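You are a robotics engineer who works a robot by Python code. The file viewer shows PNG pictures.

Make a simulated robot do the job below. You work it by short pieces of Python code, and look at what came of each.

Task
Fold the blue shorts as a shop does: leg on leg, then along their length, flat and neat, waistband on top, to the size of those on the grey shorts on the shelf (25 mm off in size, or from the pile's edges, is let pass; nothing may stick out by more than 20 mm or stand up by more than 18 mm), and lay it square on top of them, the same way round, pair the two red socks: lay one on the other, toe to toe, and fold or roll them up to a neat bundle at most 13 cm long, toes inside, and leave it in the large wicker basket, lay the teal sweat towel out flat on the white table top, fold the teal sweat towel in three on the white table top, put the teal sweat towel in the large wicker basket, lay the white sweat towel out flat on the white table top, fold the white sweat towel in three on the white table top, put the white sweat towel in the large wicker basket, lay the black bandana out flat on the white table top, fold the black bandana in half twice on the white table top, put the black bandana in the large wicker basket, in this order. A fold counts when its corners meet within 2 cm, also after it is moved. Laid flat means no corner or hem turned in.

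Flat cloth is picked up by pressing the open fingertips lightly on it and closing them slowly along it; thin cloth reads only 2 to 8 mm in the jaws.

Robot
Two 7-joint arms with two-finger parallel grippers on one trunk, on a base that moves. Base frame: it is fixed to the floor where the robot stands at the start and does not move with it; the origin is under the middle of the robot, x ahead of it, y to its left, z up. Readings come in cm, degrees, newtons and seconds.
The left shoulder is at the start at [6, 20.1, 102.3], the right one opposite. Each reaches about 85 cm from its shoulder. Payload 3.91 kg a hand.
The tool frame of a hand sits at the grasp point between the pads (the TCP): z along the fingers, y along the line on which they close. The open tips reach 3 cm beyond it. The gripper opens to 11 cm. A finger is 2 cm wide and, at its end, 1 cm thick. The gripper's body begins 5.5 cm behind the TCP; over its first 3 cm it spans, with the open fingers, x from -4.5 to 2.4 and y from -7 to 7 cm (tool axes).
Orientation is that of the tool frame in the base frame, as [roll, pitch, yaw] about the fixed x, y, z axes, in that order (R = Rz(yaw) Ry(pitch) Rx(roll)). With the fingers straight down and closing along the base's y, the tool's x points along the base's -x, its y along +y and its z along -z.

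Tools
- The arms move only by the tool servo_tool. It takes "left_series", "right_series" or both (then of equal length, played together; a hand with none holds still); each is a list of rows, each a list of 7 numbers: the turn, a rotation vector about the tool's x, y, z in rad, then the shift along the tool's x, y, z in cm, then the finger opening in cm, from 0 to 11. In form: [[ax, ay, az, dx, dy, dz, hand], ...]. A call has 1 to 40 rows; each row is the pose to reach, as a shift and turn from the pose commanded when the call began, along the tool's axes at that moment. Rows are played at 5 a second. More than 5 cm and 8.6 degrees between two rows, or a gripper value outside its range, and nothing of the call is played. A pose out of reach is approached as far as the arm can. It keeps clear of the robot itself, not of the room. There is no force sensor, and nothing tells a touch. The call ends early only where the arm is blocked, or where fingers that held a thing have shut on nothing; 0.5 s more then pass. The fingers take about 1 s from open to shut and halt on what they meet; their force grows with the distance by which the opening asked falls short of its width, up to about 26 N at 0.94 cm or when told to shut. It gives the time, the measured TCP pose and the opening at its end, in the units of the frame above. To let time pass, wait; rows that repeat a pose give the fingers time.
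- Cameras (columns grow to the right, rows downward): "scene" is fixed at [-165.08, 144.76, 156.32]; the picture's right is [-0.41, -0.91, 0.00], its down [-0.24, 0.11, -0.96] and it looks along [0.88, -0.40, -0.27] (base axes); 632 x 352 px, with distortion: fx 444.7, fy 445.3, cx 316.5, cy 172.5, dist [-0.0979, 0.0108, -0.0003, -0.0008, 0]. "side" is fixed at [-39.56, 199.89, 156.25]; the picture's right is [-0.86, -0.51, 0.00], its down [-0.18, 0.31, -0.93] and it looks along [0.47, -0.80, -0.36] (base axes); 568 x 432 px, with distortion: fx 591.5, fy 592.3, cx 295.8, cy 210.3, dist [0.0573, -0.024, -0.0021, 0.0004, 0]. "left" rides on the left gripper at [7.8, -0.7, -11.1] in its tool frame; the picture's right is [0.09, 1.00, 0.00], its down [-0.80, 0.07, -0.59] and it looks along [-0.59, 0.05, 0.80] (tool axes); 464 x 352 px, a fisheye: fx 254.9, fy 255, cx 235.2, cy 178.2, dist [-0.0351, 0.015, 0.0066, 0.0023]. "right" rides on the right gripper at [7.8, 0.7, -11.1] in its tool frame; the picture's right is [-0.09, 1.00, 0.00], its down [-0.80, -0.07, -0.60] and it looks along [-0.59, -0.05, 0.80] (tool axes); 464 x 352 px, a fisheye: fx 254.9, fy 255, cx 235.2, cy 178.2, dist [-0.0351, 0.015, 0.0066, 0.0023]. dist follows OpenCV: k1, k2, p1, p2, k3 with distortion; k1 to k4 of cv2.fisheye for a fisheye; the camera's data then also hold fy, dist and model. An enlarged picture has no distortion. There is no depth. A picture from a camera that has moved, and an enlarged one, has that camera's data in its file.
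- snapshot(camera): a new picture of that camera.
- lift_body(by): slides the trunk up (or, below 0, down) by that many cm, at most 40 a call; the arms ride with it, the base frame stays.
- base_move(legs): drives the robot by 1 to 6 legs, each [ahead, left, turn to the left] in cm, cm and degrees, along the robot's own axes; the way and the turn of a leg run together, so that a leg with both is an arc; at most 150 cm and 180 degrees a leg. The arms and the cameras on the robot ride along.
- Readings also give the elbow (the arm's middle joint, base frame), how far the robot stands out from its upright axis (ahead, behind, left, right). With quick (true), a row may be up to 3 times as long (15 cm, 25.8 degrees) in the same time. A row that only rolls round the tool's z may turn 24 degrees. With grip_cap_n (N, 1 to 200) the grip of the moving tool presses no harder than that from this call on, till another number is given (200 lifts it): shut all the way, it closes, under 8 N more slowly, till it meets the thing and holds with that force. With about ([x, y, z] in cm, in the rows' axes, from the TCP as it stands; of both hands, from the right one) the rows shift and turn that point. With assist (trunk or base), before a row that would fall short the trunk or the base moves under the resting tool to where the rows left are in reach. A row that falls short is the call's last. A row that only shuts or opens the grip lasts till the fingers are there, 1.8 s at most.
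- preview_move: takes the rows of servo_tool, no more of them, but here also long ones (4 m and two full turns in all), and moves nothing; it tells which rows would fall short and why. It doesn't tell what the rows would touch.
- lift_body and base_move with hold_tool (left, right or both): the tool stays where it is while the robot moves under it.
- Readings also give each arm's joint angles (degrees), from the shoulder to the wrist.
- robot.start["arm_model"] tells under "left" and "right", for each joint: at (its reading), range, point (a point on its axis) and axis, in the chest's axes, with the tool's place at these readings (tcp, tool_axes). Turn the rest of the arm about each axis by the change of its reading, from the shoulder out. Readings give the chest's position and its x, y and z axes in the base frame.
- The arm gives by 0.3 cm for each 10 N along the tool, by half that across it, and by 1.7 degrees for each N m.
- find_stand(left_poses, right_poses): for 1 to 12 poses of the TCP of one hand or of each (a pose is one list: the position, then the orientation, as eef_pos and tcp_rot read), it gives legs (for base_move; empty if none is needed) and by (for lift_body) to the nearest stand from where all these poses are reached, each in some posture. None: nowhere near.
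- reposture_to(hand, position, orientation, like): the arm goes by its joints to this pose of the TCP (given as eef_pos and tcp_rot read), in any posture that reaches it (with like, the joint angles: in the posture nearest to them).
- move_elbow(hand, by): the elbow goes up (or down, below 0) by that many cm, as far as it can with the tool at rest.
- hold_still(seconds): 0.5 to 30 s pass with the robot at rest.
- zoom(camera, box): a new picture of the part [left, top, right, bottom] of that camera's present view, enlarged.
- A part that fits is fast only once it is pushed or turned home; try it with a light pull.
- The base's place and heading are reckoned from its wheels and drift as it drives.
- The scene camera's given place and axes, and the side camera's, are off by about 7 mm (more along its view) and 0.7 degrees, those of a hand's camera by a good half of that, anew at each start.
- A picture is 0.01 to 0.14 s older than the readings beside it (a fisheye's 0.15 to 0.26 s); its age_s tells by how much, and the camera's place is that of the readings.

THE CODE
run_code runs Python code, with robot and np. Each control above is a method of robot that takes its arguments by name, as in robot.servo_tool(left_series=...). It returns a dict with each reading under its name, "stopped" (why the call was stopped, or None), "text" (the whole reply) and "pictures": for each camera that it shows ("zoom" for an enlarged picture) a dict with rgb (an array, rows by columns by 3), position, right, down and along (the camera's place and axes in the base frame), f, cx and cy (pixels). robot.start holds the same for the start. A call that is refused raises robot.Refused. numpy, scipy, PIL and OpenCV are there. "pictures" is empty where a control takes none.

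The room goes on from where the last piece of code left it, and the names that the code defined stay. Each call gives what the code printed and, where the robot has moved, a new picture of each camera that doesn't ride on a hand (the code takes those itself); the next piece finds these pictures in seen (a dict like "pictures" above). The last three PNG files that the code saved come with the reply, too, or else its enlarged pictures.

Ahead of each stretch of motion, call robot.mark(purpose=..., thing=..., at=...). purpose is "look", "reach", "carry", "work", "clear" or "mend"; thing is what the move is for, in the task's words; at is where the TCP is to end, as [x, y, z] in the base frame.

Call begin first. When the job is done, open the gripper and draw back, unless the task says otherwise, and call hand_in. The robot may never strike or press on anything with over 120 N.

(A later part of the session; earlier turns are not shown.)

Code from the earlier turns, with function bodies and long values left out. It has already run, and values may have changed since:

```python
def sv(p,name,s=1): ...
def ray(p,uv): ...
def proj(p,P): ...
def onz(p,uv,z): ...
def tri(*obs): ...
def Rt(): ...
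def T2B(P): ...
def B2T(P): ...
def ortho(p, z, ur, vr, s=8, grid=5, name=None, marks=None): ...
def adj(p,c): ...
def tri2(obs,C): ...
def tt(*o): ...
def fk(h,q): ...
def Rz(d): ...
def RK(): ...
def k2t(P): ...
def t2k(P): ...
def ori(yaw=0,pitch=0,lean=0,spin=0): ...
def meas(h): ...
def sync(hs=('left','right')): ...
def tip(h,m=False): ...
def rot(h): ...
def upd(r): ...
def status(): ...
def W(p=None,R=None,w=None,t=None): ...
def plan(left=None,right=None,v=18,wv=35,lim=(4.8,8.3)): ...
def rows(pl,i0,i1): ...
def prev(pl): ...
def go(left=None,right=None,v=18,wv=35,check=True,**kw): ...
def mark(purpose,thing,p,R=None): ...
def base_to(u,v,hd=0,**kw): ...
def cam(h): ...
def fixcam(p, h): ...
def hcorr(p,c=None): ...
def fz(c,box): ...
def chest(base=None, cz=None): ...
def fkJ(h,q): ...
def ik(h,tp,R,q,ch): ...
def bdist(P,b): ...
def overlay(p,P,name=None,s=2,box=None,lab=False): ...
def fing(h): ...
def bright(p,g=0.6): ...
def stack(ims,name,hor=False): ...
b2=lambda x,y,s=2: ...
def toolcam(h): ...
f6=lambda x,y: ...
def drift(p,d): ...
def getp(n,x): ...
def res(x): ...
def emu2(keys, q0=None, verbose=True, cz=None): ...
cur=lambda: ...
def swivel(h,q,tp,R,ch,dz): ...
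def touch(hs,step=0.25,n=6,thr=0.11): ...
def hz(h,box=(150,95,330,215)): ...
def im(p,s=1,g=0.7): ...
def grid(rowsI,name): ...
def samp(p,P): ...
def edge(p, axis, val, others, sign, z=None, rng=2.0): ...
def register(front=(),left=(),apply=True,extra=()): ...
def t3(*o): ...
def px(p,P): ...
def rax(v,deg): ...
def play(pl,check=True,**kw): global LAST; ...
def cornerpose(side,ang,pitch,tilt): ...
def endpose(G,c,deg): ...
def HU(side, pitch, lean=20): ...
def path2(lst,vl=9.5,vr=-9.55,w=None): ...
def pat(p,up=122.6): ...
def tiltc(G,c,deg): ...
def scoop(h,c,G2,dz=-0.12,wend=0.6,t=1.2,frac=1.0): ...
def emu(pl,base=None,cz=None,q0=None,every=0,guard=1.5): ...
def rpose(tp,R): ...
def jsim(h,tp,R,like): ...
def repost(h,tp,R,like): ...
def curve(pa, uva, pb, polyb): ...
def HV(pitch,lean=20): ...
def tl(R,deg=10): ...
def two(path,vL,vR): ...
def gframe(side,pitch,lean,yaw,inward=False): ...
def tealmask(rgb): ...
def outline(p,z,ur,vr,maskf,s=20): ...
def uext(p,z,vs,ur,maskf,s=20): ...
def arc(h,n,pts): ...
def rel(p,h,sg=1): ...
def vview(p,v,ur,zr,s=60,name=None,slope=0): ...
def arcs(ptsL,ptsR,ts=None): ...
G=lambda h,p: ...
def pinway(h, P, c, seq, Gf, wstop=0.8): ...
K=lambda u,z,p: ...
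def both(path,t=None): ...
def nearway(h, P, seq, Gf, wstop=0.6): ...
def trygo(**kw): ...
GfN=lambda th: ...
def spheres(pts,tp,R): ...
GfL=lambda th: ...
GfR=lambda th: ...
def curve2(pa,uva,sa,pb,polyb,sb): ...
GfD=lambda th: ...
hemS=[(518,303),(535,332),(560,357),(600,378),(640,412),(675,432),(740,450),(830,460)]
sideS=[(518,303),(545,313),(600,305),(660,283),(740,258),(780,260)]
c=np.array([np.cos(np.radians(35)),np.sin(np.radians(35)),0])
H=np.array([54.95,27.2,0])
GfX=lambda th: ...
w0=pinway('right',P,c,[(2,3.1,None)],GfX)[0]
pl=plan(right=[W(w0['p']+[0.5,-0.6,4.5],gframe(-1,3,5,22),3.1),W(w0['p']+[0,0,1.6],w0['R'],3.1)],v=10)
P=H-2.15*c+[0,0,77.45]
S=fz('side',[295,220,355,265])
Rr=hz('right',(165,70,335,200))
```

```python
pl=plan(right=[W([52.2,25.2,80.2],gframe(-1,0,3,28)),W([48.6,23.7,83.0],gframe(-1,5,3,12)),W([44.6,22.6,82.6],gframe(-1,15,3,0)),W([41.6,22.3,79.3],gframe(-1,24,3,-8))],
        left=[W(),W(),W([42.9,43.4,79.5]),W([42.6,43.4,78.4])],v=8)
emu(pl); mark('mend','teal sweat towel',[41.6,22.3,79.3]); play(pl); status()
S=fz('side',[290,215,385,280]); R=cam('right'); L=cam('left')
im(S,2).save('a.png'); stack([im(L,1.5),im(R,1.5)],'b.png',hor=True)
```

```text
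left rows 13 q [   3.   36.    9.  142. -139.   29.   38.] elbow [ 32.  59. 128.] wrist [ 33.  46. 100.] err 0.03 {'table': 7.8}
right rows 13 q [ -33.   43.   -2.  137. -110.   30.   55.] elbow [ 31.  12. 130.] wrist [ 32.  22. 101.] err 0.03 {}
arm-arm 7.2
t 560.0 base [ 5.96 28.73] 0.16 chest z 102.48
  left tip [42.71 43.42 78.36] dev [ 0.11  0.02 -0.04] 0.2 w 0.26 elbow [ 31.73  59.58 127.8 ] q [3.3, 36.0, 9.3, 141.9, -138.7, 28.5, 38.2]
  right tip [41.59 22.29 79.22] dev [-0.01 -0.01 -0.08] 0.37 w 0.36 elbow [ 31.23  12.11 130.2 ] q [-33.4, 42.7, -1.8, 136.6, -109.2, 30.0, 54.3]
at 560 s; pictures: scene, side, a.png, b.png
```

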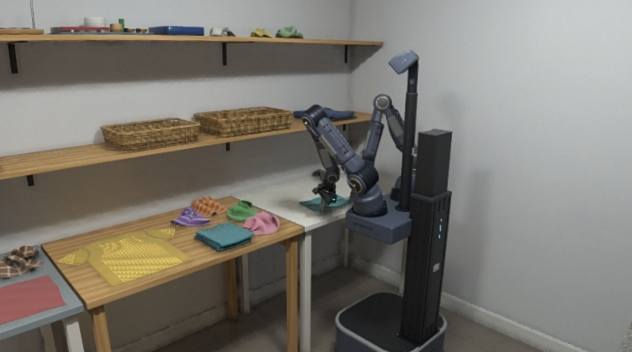

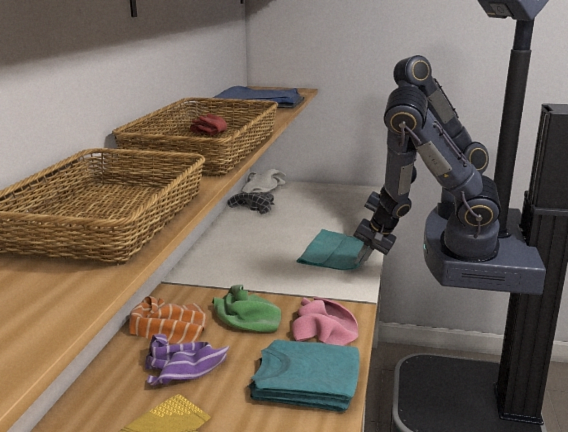

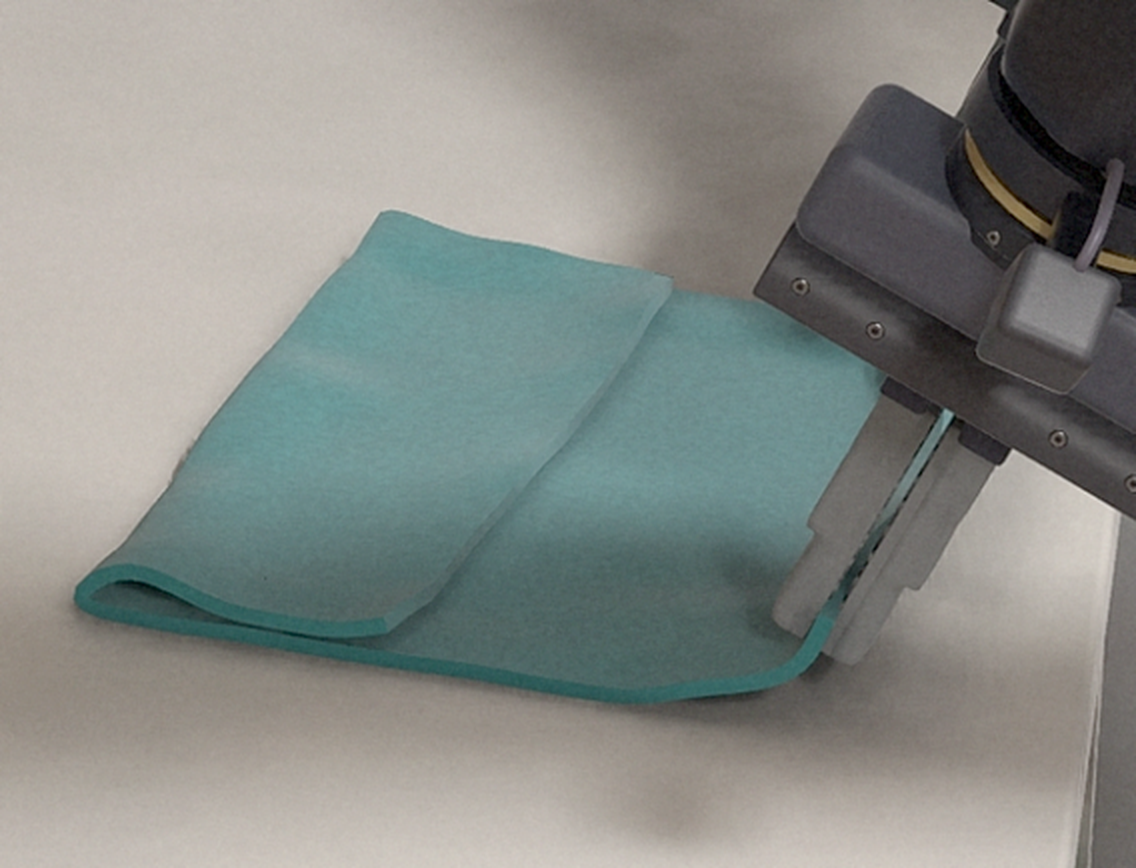

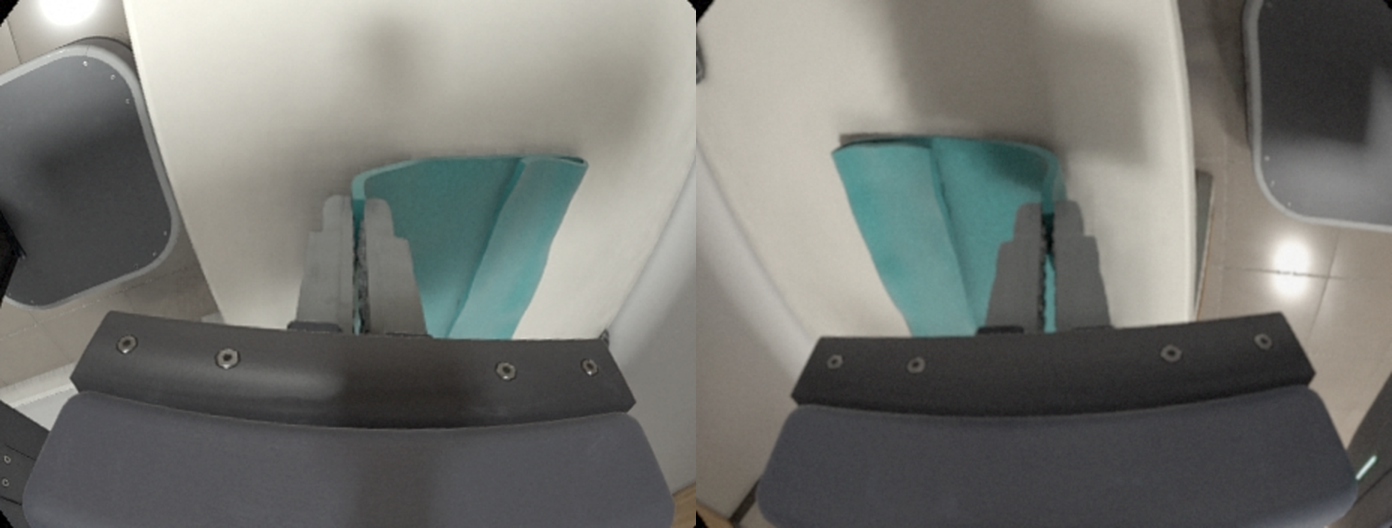

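```python
Lz=hz('left',(225,60,405,195)); Rr=hz('right',(75,60,255,195))
A=ortho(Lz,76.8,(40,65),(30,47),s=36,grid=1); B=ortho(Rr,76.8,(40,65),(14,31),s=36,grid=1); stack([A,B],'a.png',hor=True)
ortho(S,77.0,(40,66),(14,47),s=32,grid=1,name='b.png'); stack([im(Lz,1.5),im(Rr,1.5)],'c.png',hor=True)
```

```text
at 560 s; pictures: a.png, b.png, c.png
```

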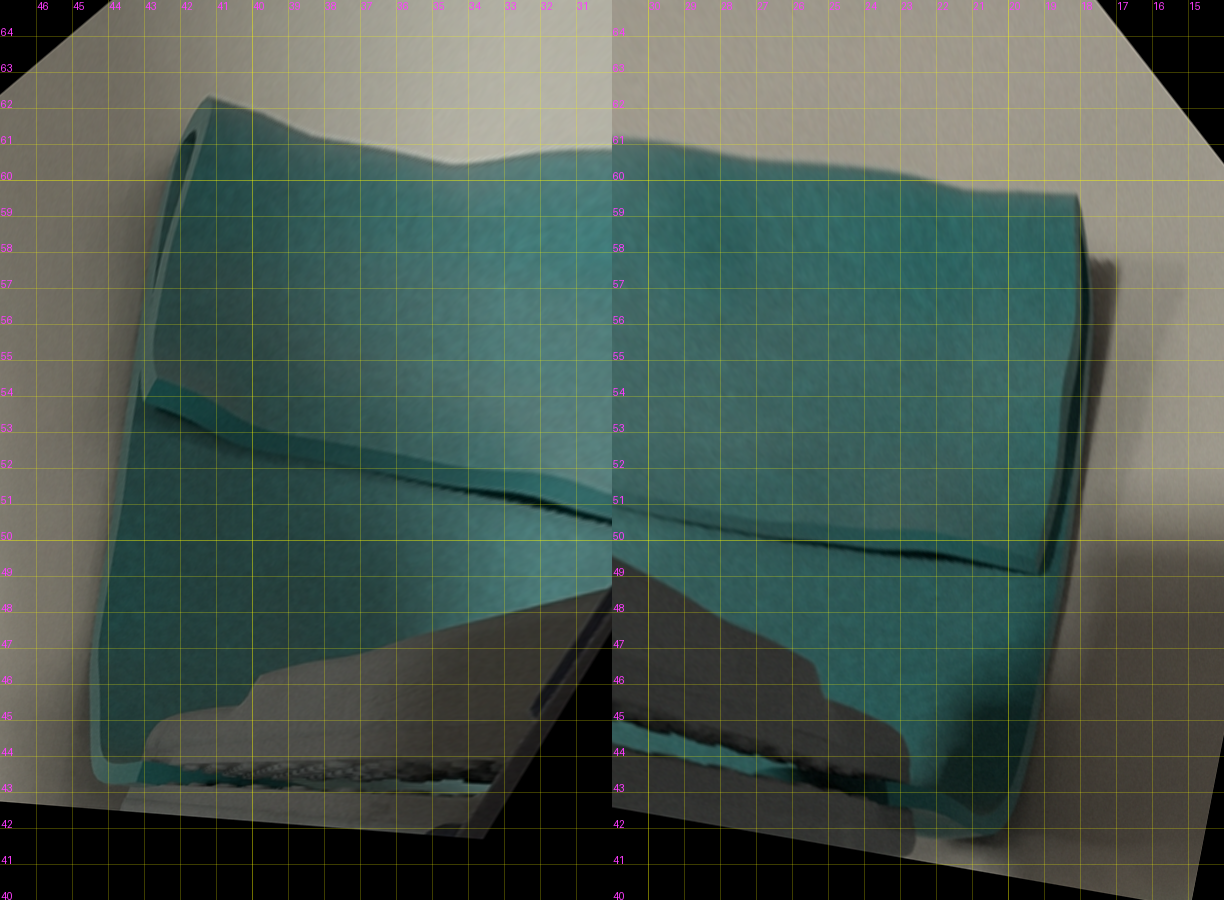

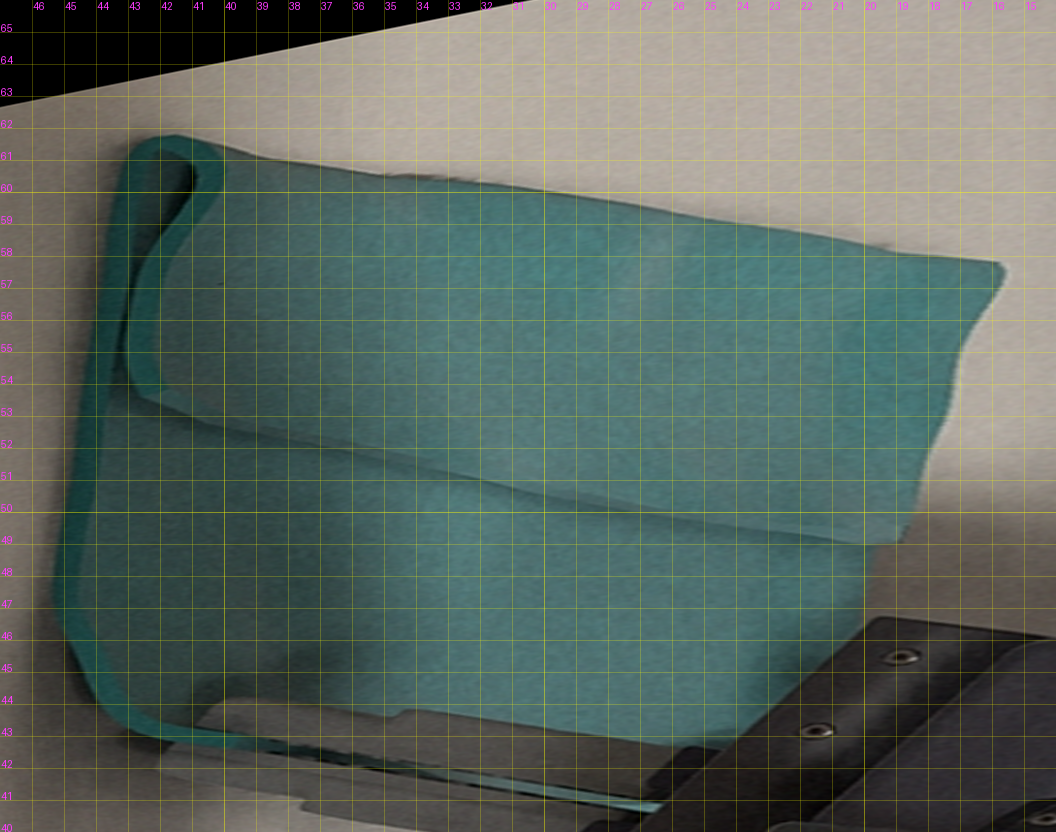

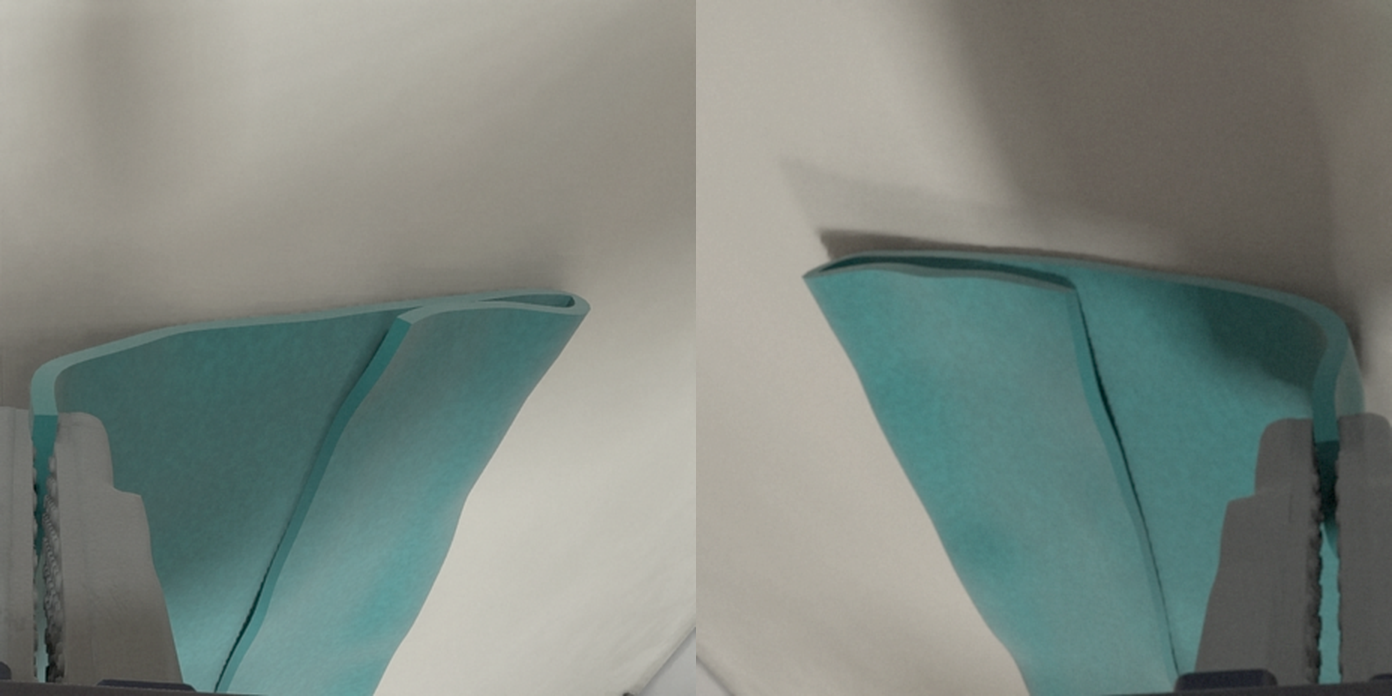

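```python
c=np.array([-np.cos(np.radians(14)),np.sin(np.radians(14)),0])
H=np.array([53.1,41.2,0]); P=H-2.6*c+[0,0,76.85]
GfX=lambda th:gframe(1,-th,2,-14)
w0=pinway('left',P,c,[(-5,3.5,None)],GfX)[0]; print(w0['p'])
pl=plan(left=[W([42.3,43.4,78.6],None,3.2,0.8),W([41.8,43.4,81.0],gframe(1,20,3,-8),3.5,0.5),W([47,42.5,83],gframe(1,10,2,-12),3.5),W(w0['p']+[0,0,1.6],w0['R'],3.5)],v=12)
emu(pl); mark('mend','teal sweat towel',w0['p']); play(pl); status()
S=fz('side',[290,225,370,280]); Lz=hz('left',(150,70,320,200))
im(S,2).save('a.png'); im(Lz,2).save('b.png')
```

```text
[53.93 40.99 76.7 ]
left rows 15 q [ -1.  46.  11. 103. -44.  38. -60.] elbow [ 37.  57. 124.] wrist [ 52.  42. 102.] err 0.02 {'table': 7.8}
arm-arm 7.1
t 564.0 base [ 5.96 28.73] 0.16 chest z 102.5
  left tip [54.04 40.99 78.14] dev [ 0.11 -0.01 -0.16] 0.32 w 3.42 elbow [ 36.48  56.33 124.7 ] q [-1.9, 46.5, 9.2, 102.6, -42.5, 37.3, -60.8]
  right tip [41.64 22.24 79.21] dev [ 0.04 -0.06 -0.09] 0.09 w 0.36 elbow [ 31.28  11.98 130.1 ] q [-32.8, 42.7, -1.5, 136.9, -110.7, 30.3, 55.5]
at 564 s; pictures: scene, side, a.png, b.png
```

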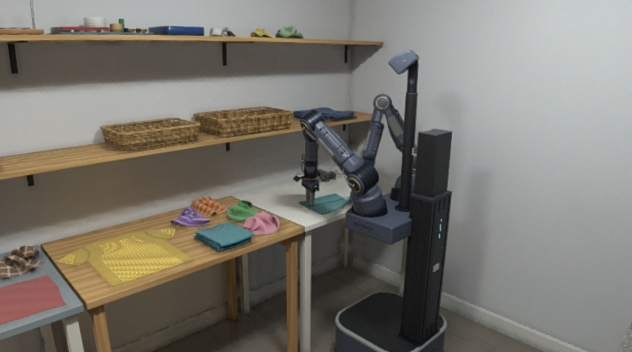

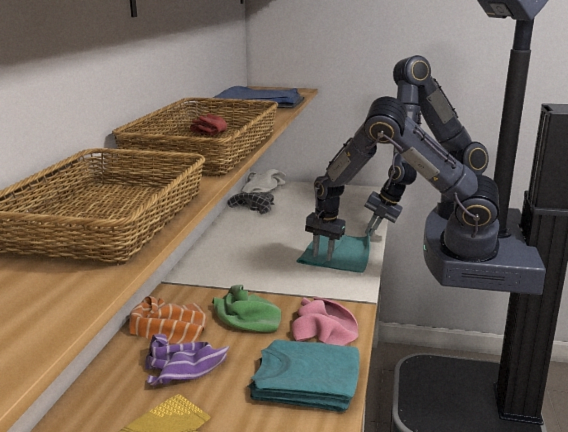

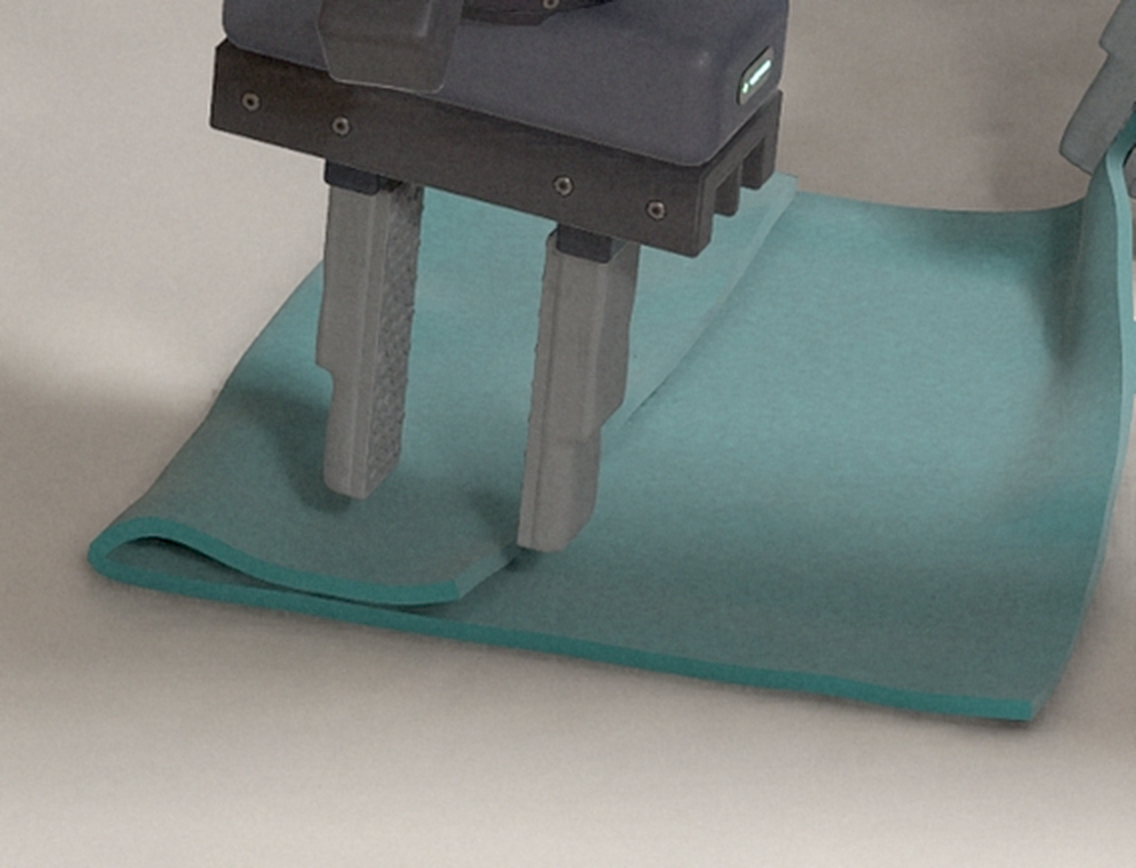

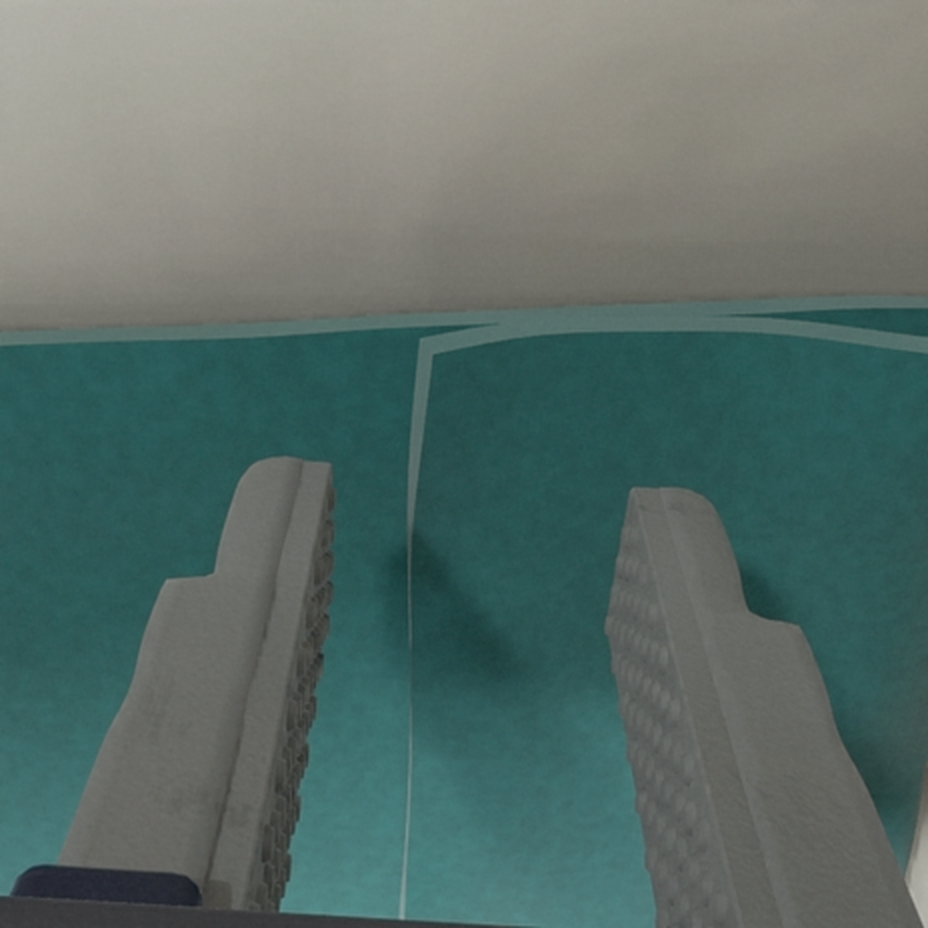

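```python
print('X1L',t3((S,b2(457,584,2)),(Lz,b2(432,353,2)))); print('X2L',B2T(onz(S,np.array([b2(1031,718,2)]),76.15)))
P=H-2.6*c+[0,0,76.93]
go(left=pinway('left',P,c,[(-5,3.4,0.6),(-6,2.6,0.4),(-8,1.7,0.5),(-8,0.8,0.4),(-8,0,0.5)],GfX,wstop=0.5)); status()
S=fz('side',[290,225,370,280]); Lz=hz('left',(150,70,320,200))
im(S,2).save('a.png'); im(Lz,2).save('b.png')
```

```text
X1L (array([53.72, 43.29, 77.66]), [0.16, 0.16])
X2L [[41.35 44.14 76.15]]
t 567.7 base [ 5.96 28.73] 0.16 chest z 102.5
  left tip [55.54 40.63 76.82] dev [ 0.16  0.   -0.08] 0.14 w 0.29 elbow [ 37.3   55.69 123.9 ] q [-2.6, 48.6, 7.4, 101.7, -45.1, 32.6, -59.1]
  right tip [41.64 22.24 79.21] dev [ 0.04 -0.06 -0.09] 0.09 w 0.36 elbow [ 31.28  11.98 130.1 ] q [-32.8, 42.7, -1.5, 136.9, -110.7, 30.3, 55.4]
at 568 s; pictures: scene, side, a.png, b.png
```

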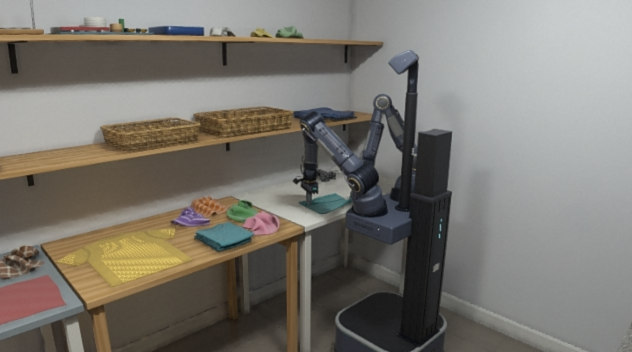

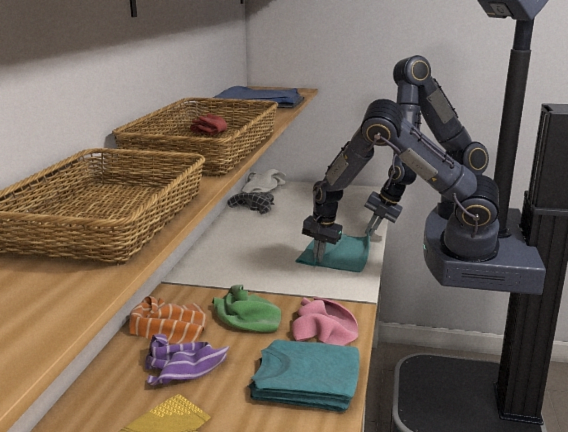

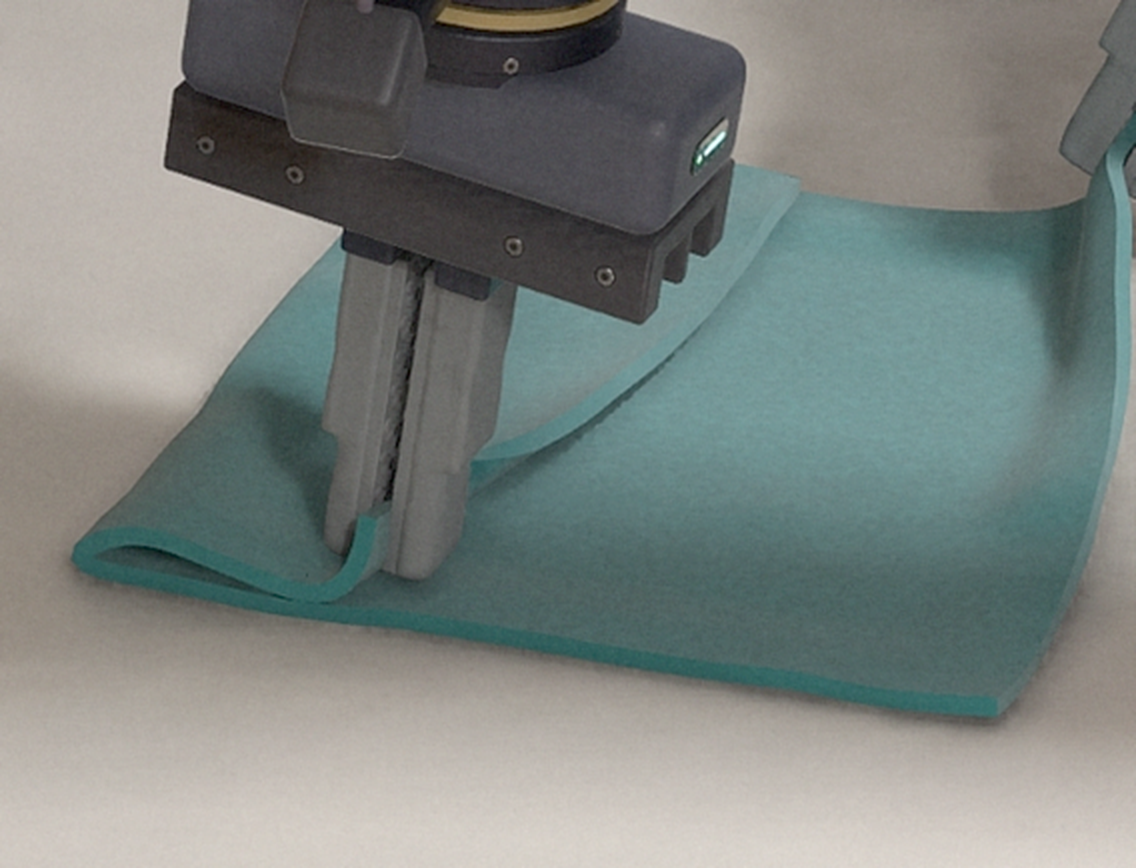

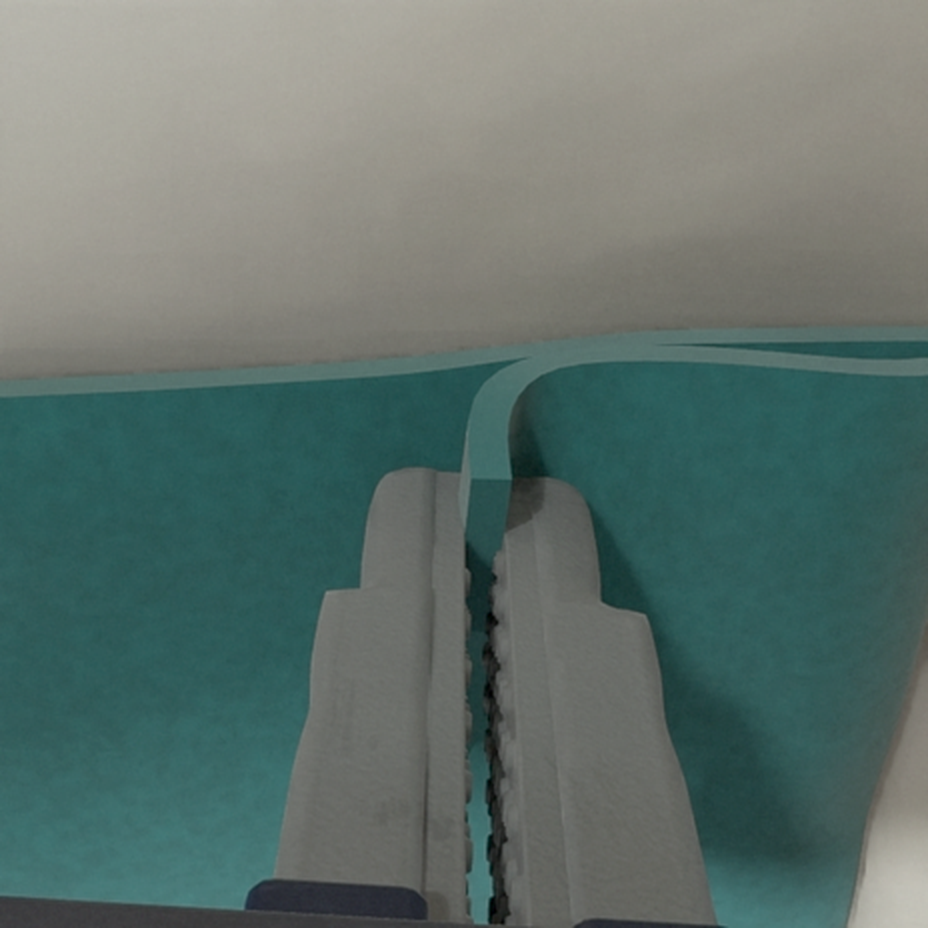

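```python
print('X2L',B2T(onz(S,np.array([b2(997,714,2)]),76.15)),'crease',B2T(onz(S,np.array([b2(72,558,2)]),76.5)))
mark('mend','teal sweat towel',[53,41.1,78.6])
go(left=[W([55.3,40.7,79.2],gframe(1,16,2,-13)),W([52.9,41.1,78.8],gframe(1,32,2,-10))],v=4,wv=20)
S=fz('side',[290,225,370,280]); Lz=hz('left',(150,70,390,250))
im(S,2).save('a.png'); im(Lz,2).save('b.png')
```

```text
X2L [[42.06 44.09 76.15]] crease [[62.24 41.25 76.5 ]]
at 570 s; pictures: scene, side, a.png, b.png
```

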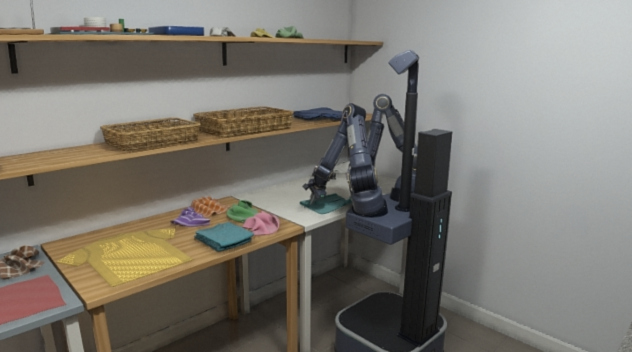

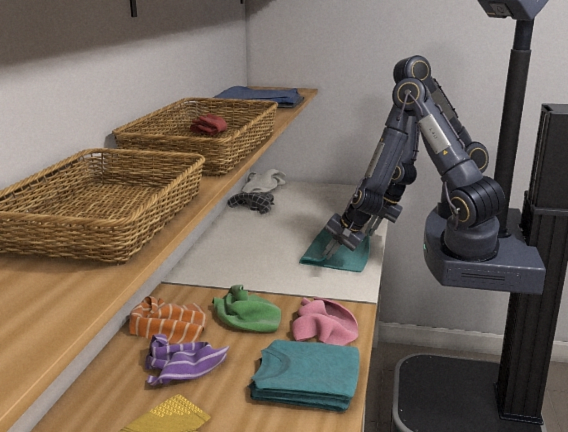

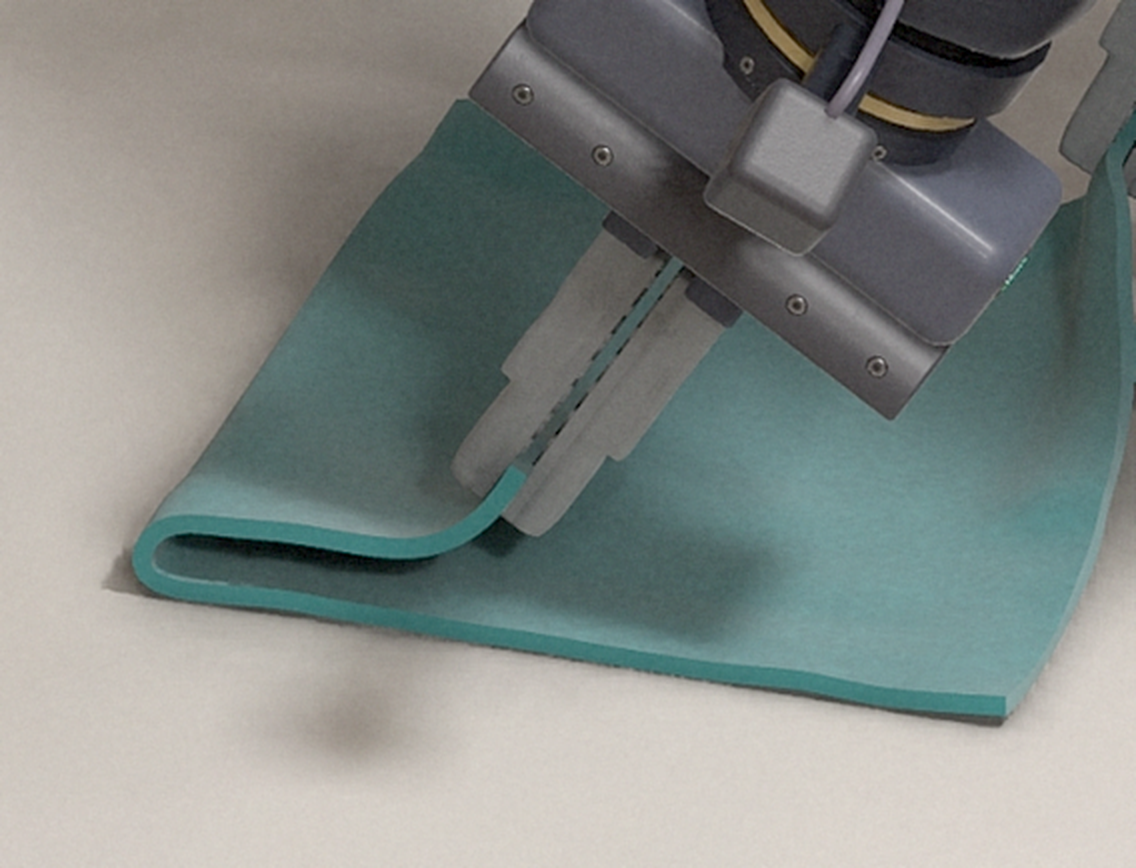

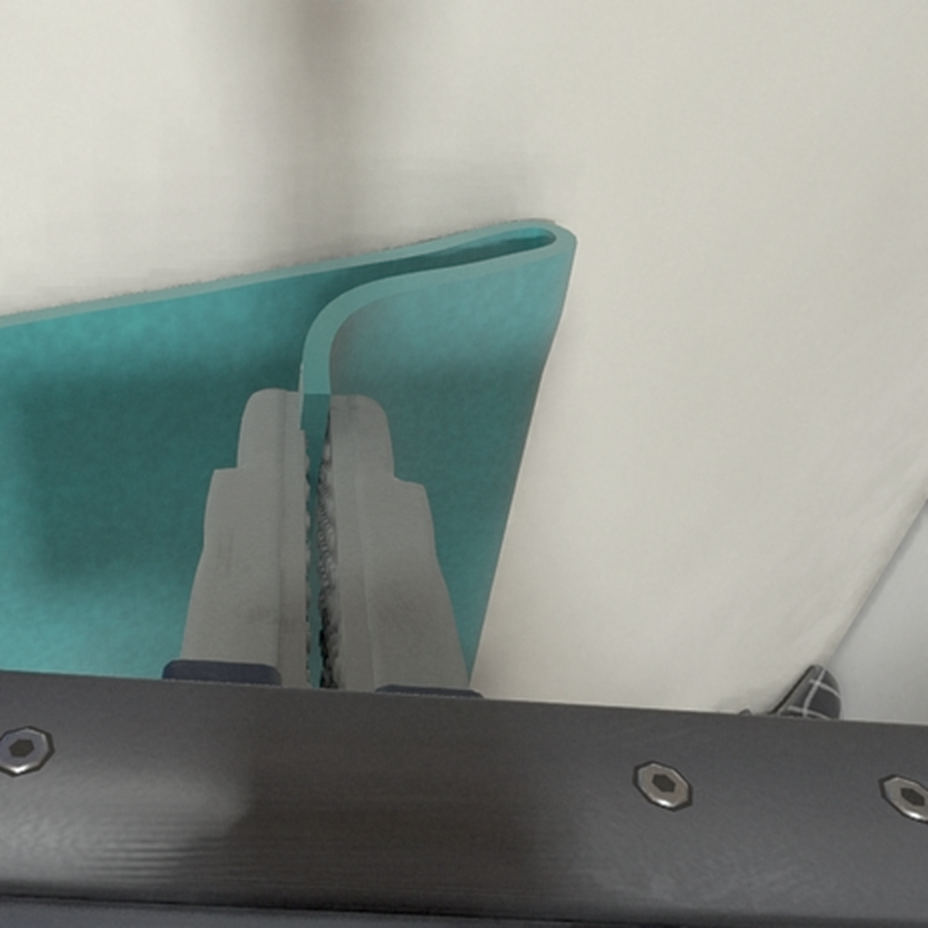

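```python
cF=np.array([np.cos(np.radians(-8)),np.sin(np.radians(-8)),0]); YW=-8
p=np.array([52.85,41.15,78.0])
pl=plan(left=[W(p,t=0.5),W(p-0.3*cF+[0,0,0.6],None,2.8,0.7),W(p-3.8*cF+[0,0,0.9],gframe(1,26,2,-9),3.3,0.7),W([44.5,42.3,80.2],gframe(1,10,2,-8),3.4,0.8),W([42.9,42.6,78.6],gframe(1,4,2,-8),3.4,0.5)],v=10)
emu(pl); mark('mend','teal sweat towel',[42.9,42.6,78.6]); 
try: play(pl)
except RuntimeError as e: print(e)
status()
S=fz('side',[290,215,385,280]); Lz=hz('left',(150,50,410,245)); Rr=hz('right',(75,60,255,195))
im(S,2).save('a.png'); A=ortho(Lz,76.6,(39,64),(30,47),s=36,grid=1); B=ortho(Rr,76.6,(39,64),(14,31),s=36,grid=1); stack([A,B],'b.png',hor=True); im(Lz,2).save('c.png')
```

```text
left rows 18 q [ -7.  36.   3. 126. -50.  26. -43.] elbow [ 32.  56. 129.] wrist [ 41.  44. 102.] err 0.04 {'table': 6.1}
arm-arm 6.6
t 573.9 base [ 5.96 28.73] 0.16 chest z 102.51
  left tip [43.05 42.61 78.5 ] dev [ 0.15  0.01 -0.1 ] 0.14 w 3.38 elbow [ 31.76  55.81 129.1 ] q [-8.0, 36.3, 2.0, 125.5, -49.4, 25.6, -43.0]
  right tip [41.65 22.25 79.2 ] dev [ 0.05 -0.05 -0.1 ] 0.09 w 0.36 elbow [ 31.28  11.98 130.1 ] q [-32.8, 42.7, -1.5, 136.9, -110.7, 30.2, 55.4]
at 574 s; pictures: scene, side, a.png, b.png, c.png
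```

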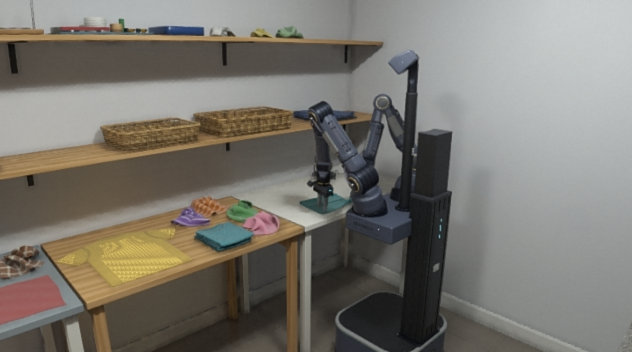

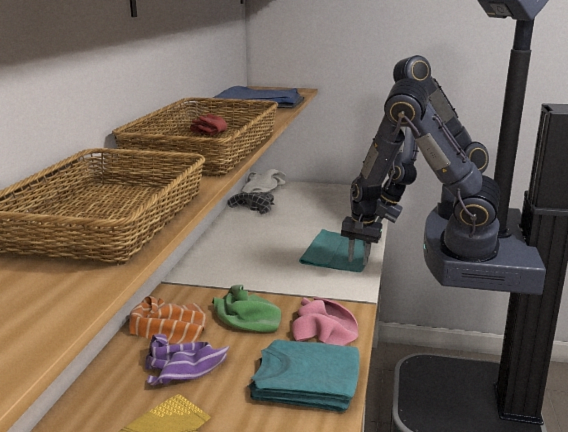

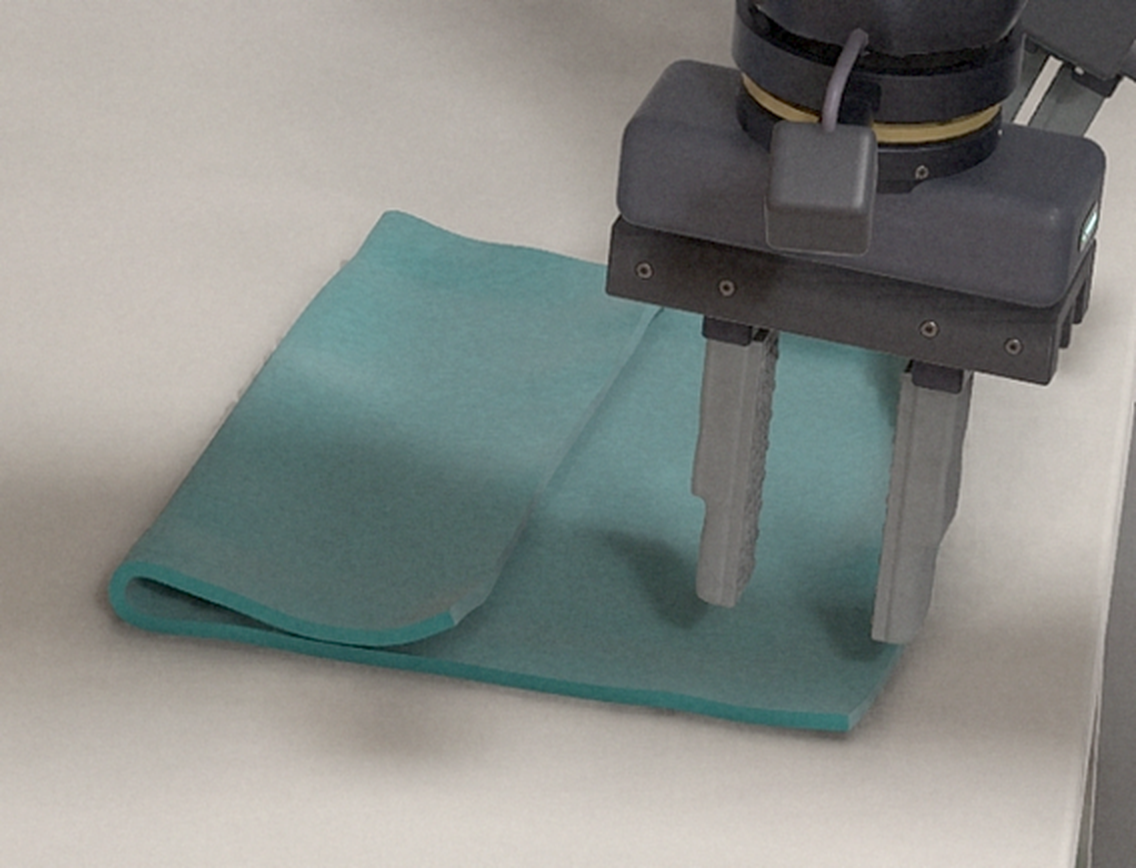

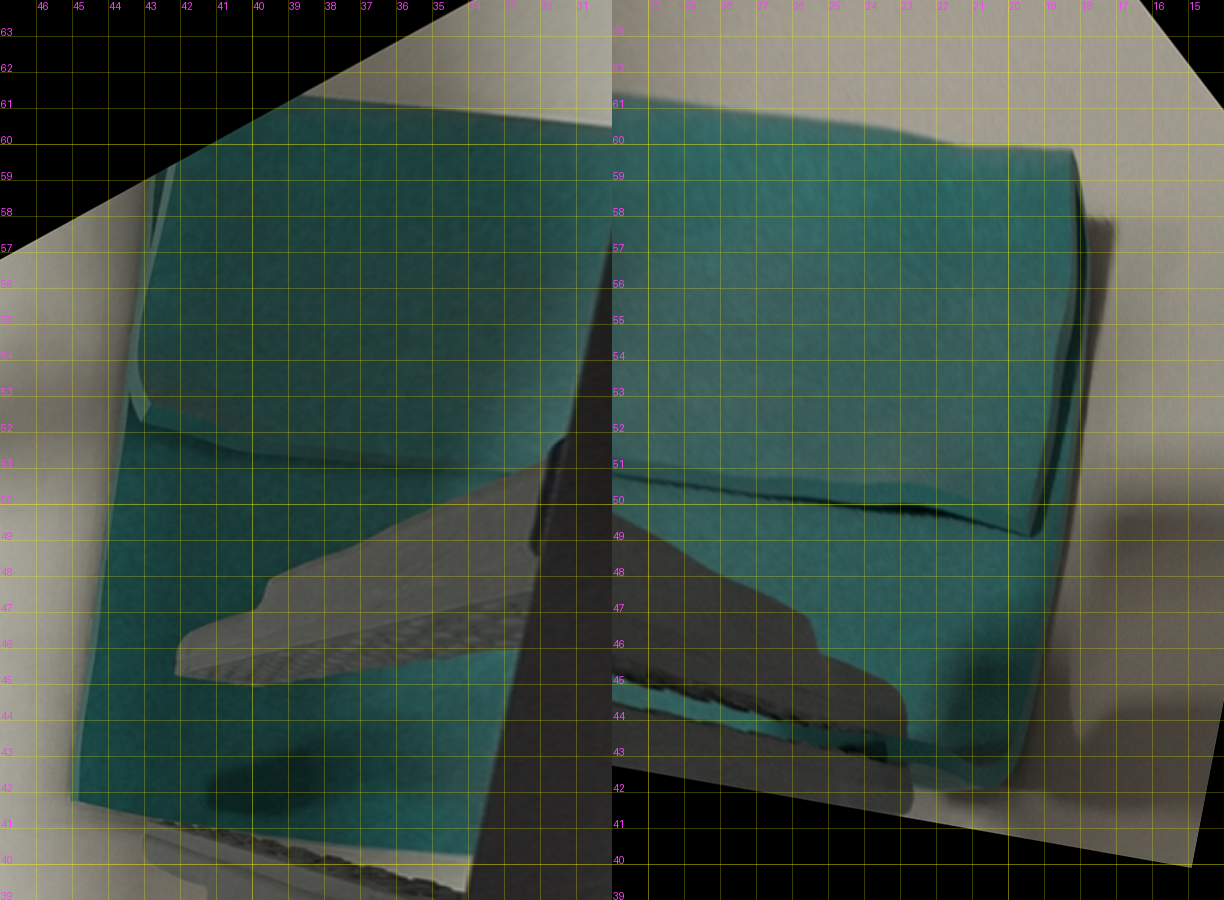

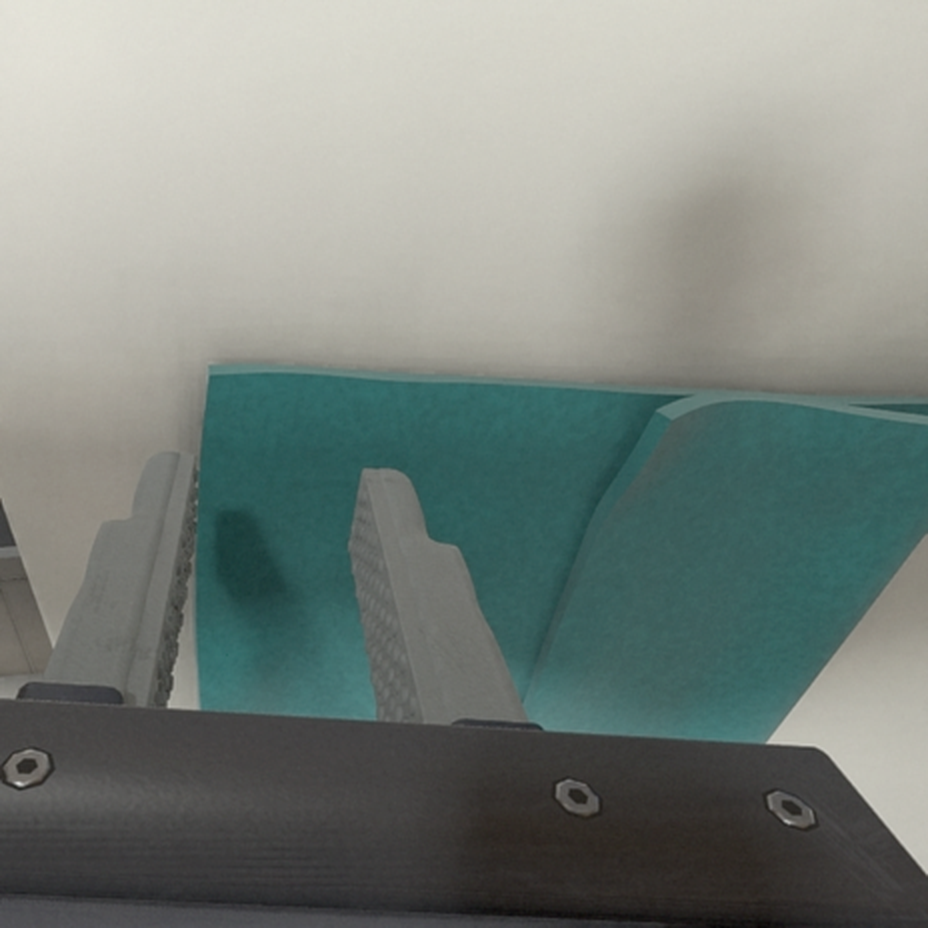

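```python
c=np.array([-np.cos(np.radians(10)),np.sin(np.radians(10)),0])
H=np.array([41.35,43.2,0]); P=H-2.45*c+[-0.1,0,76.48]
GfX=lambda th:gframe(1,-th,2,-10)
mark('mend','teal sweat towel',P)
go(left=pinway('left',P,c,[(-4,3.3,0.8),(-5,2.5,0.4),(-7,1.6,0.5),(-7,0.8,0.4),(-7,0,0.5)],GfX,wstop=0.5)); status()
S=fz('side',[290,215,385,280]); Lz=hz('left',(150,50,410,245))
im(S,2).save('a.png'); im(Lz,2).save('b.png')
```

```text
t 577.5 base [ 5.97 28.73] 0.16 chest z 102.49
  left tip [43.58 42.71 76.57] dev [ 0.17 -0.11  0.12] 0.26 w 0.38 elbow [ 33.06  54.45 128.4 ] q [-10.3, 39.4, -3.1, 126.5, -58.2, 18.1, -37.1]
  right tip [41.64 22.24 79.2 ] dev [ 0.04 -0.06 -0.1 ] 0.1 w 0.36 elbow [ 31.28  11.98 130.1 ] q [-32.8, 42.7, -1.6, 136.8, -110.6, 30.2, 55.4]
at 578 s; pictures: scene, side, a.png, b.png
```

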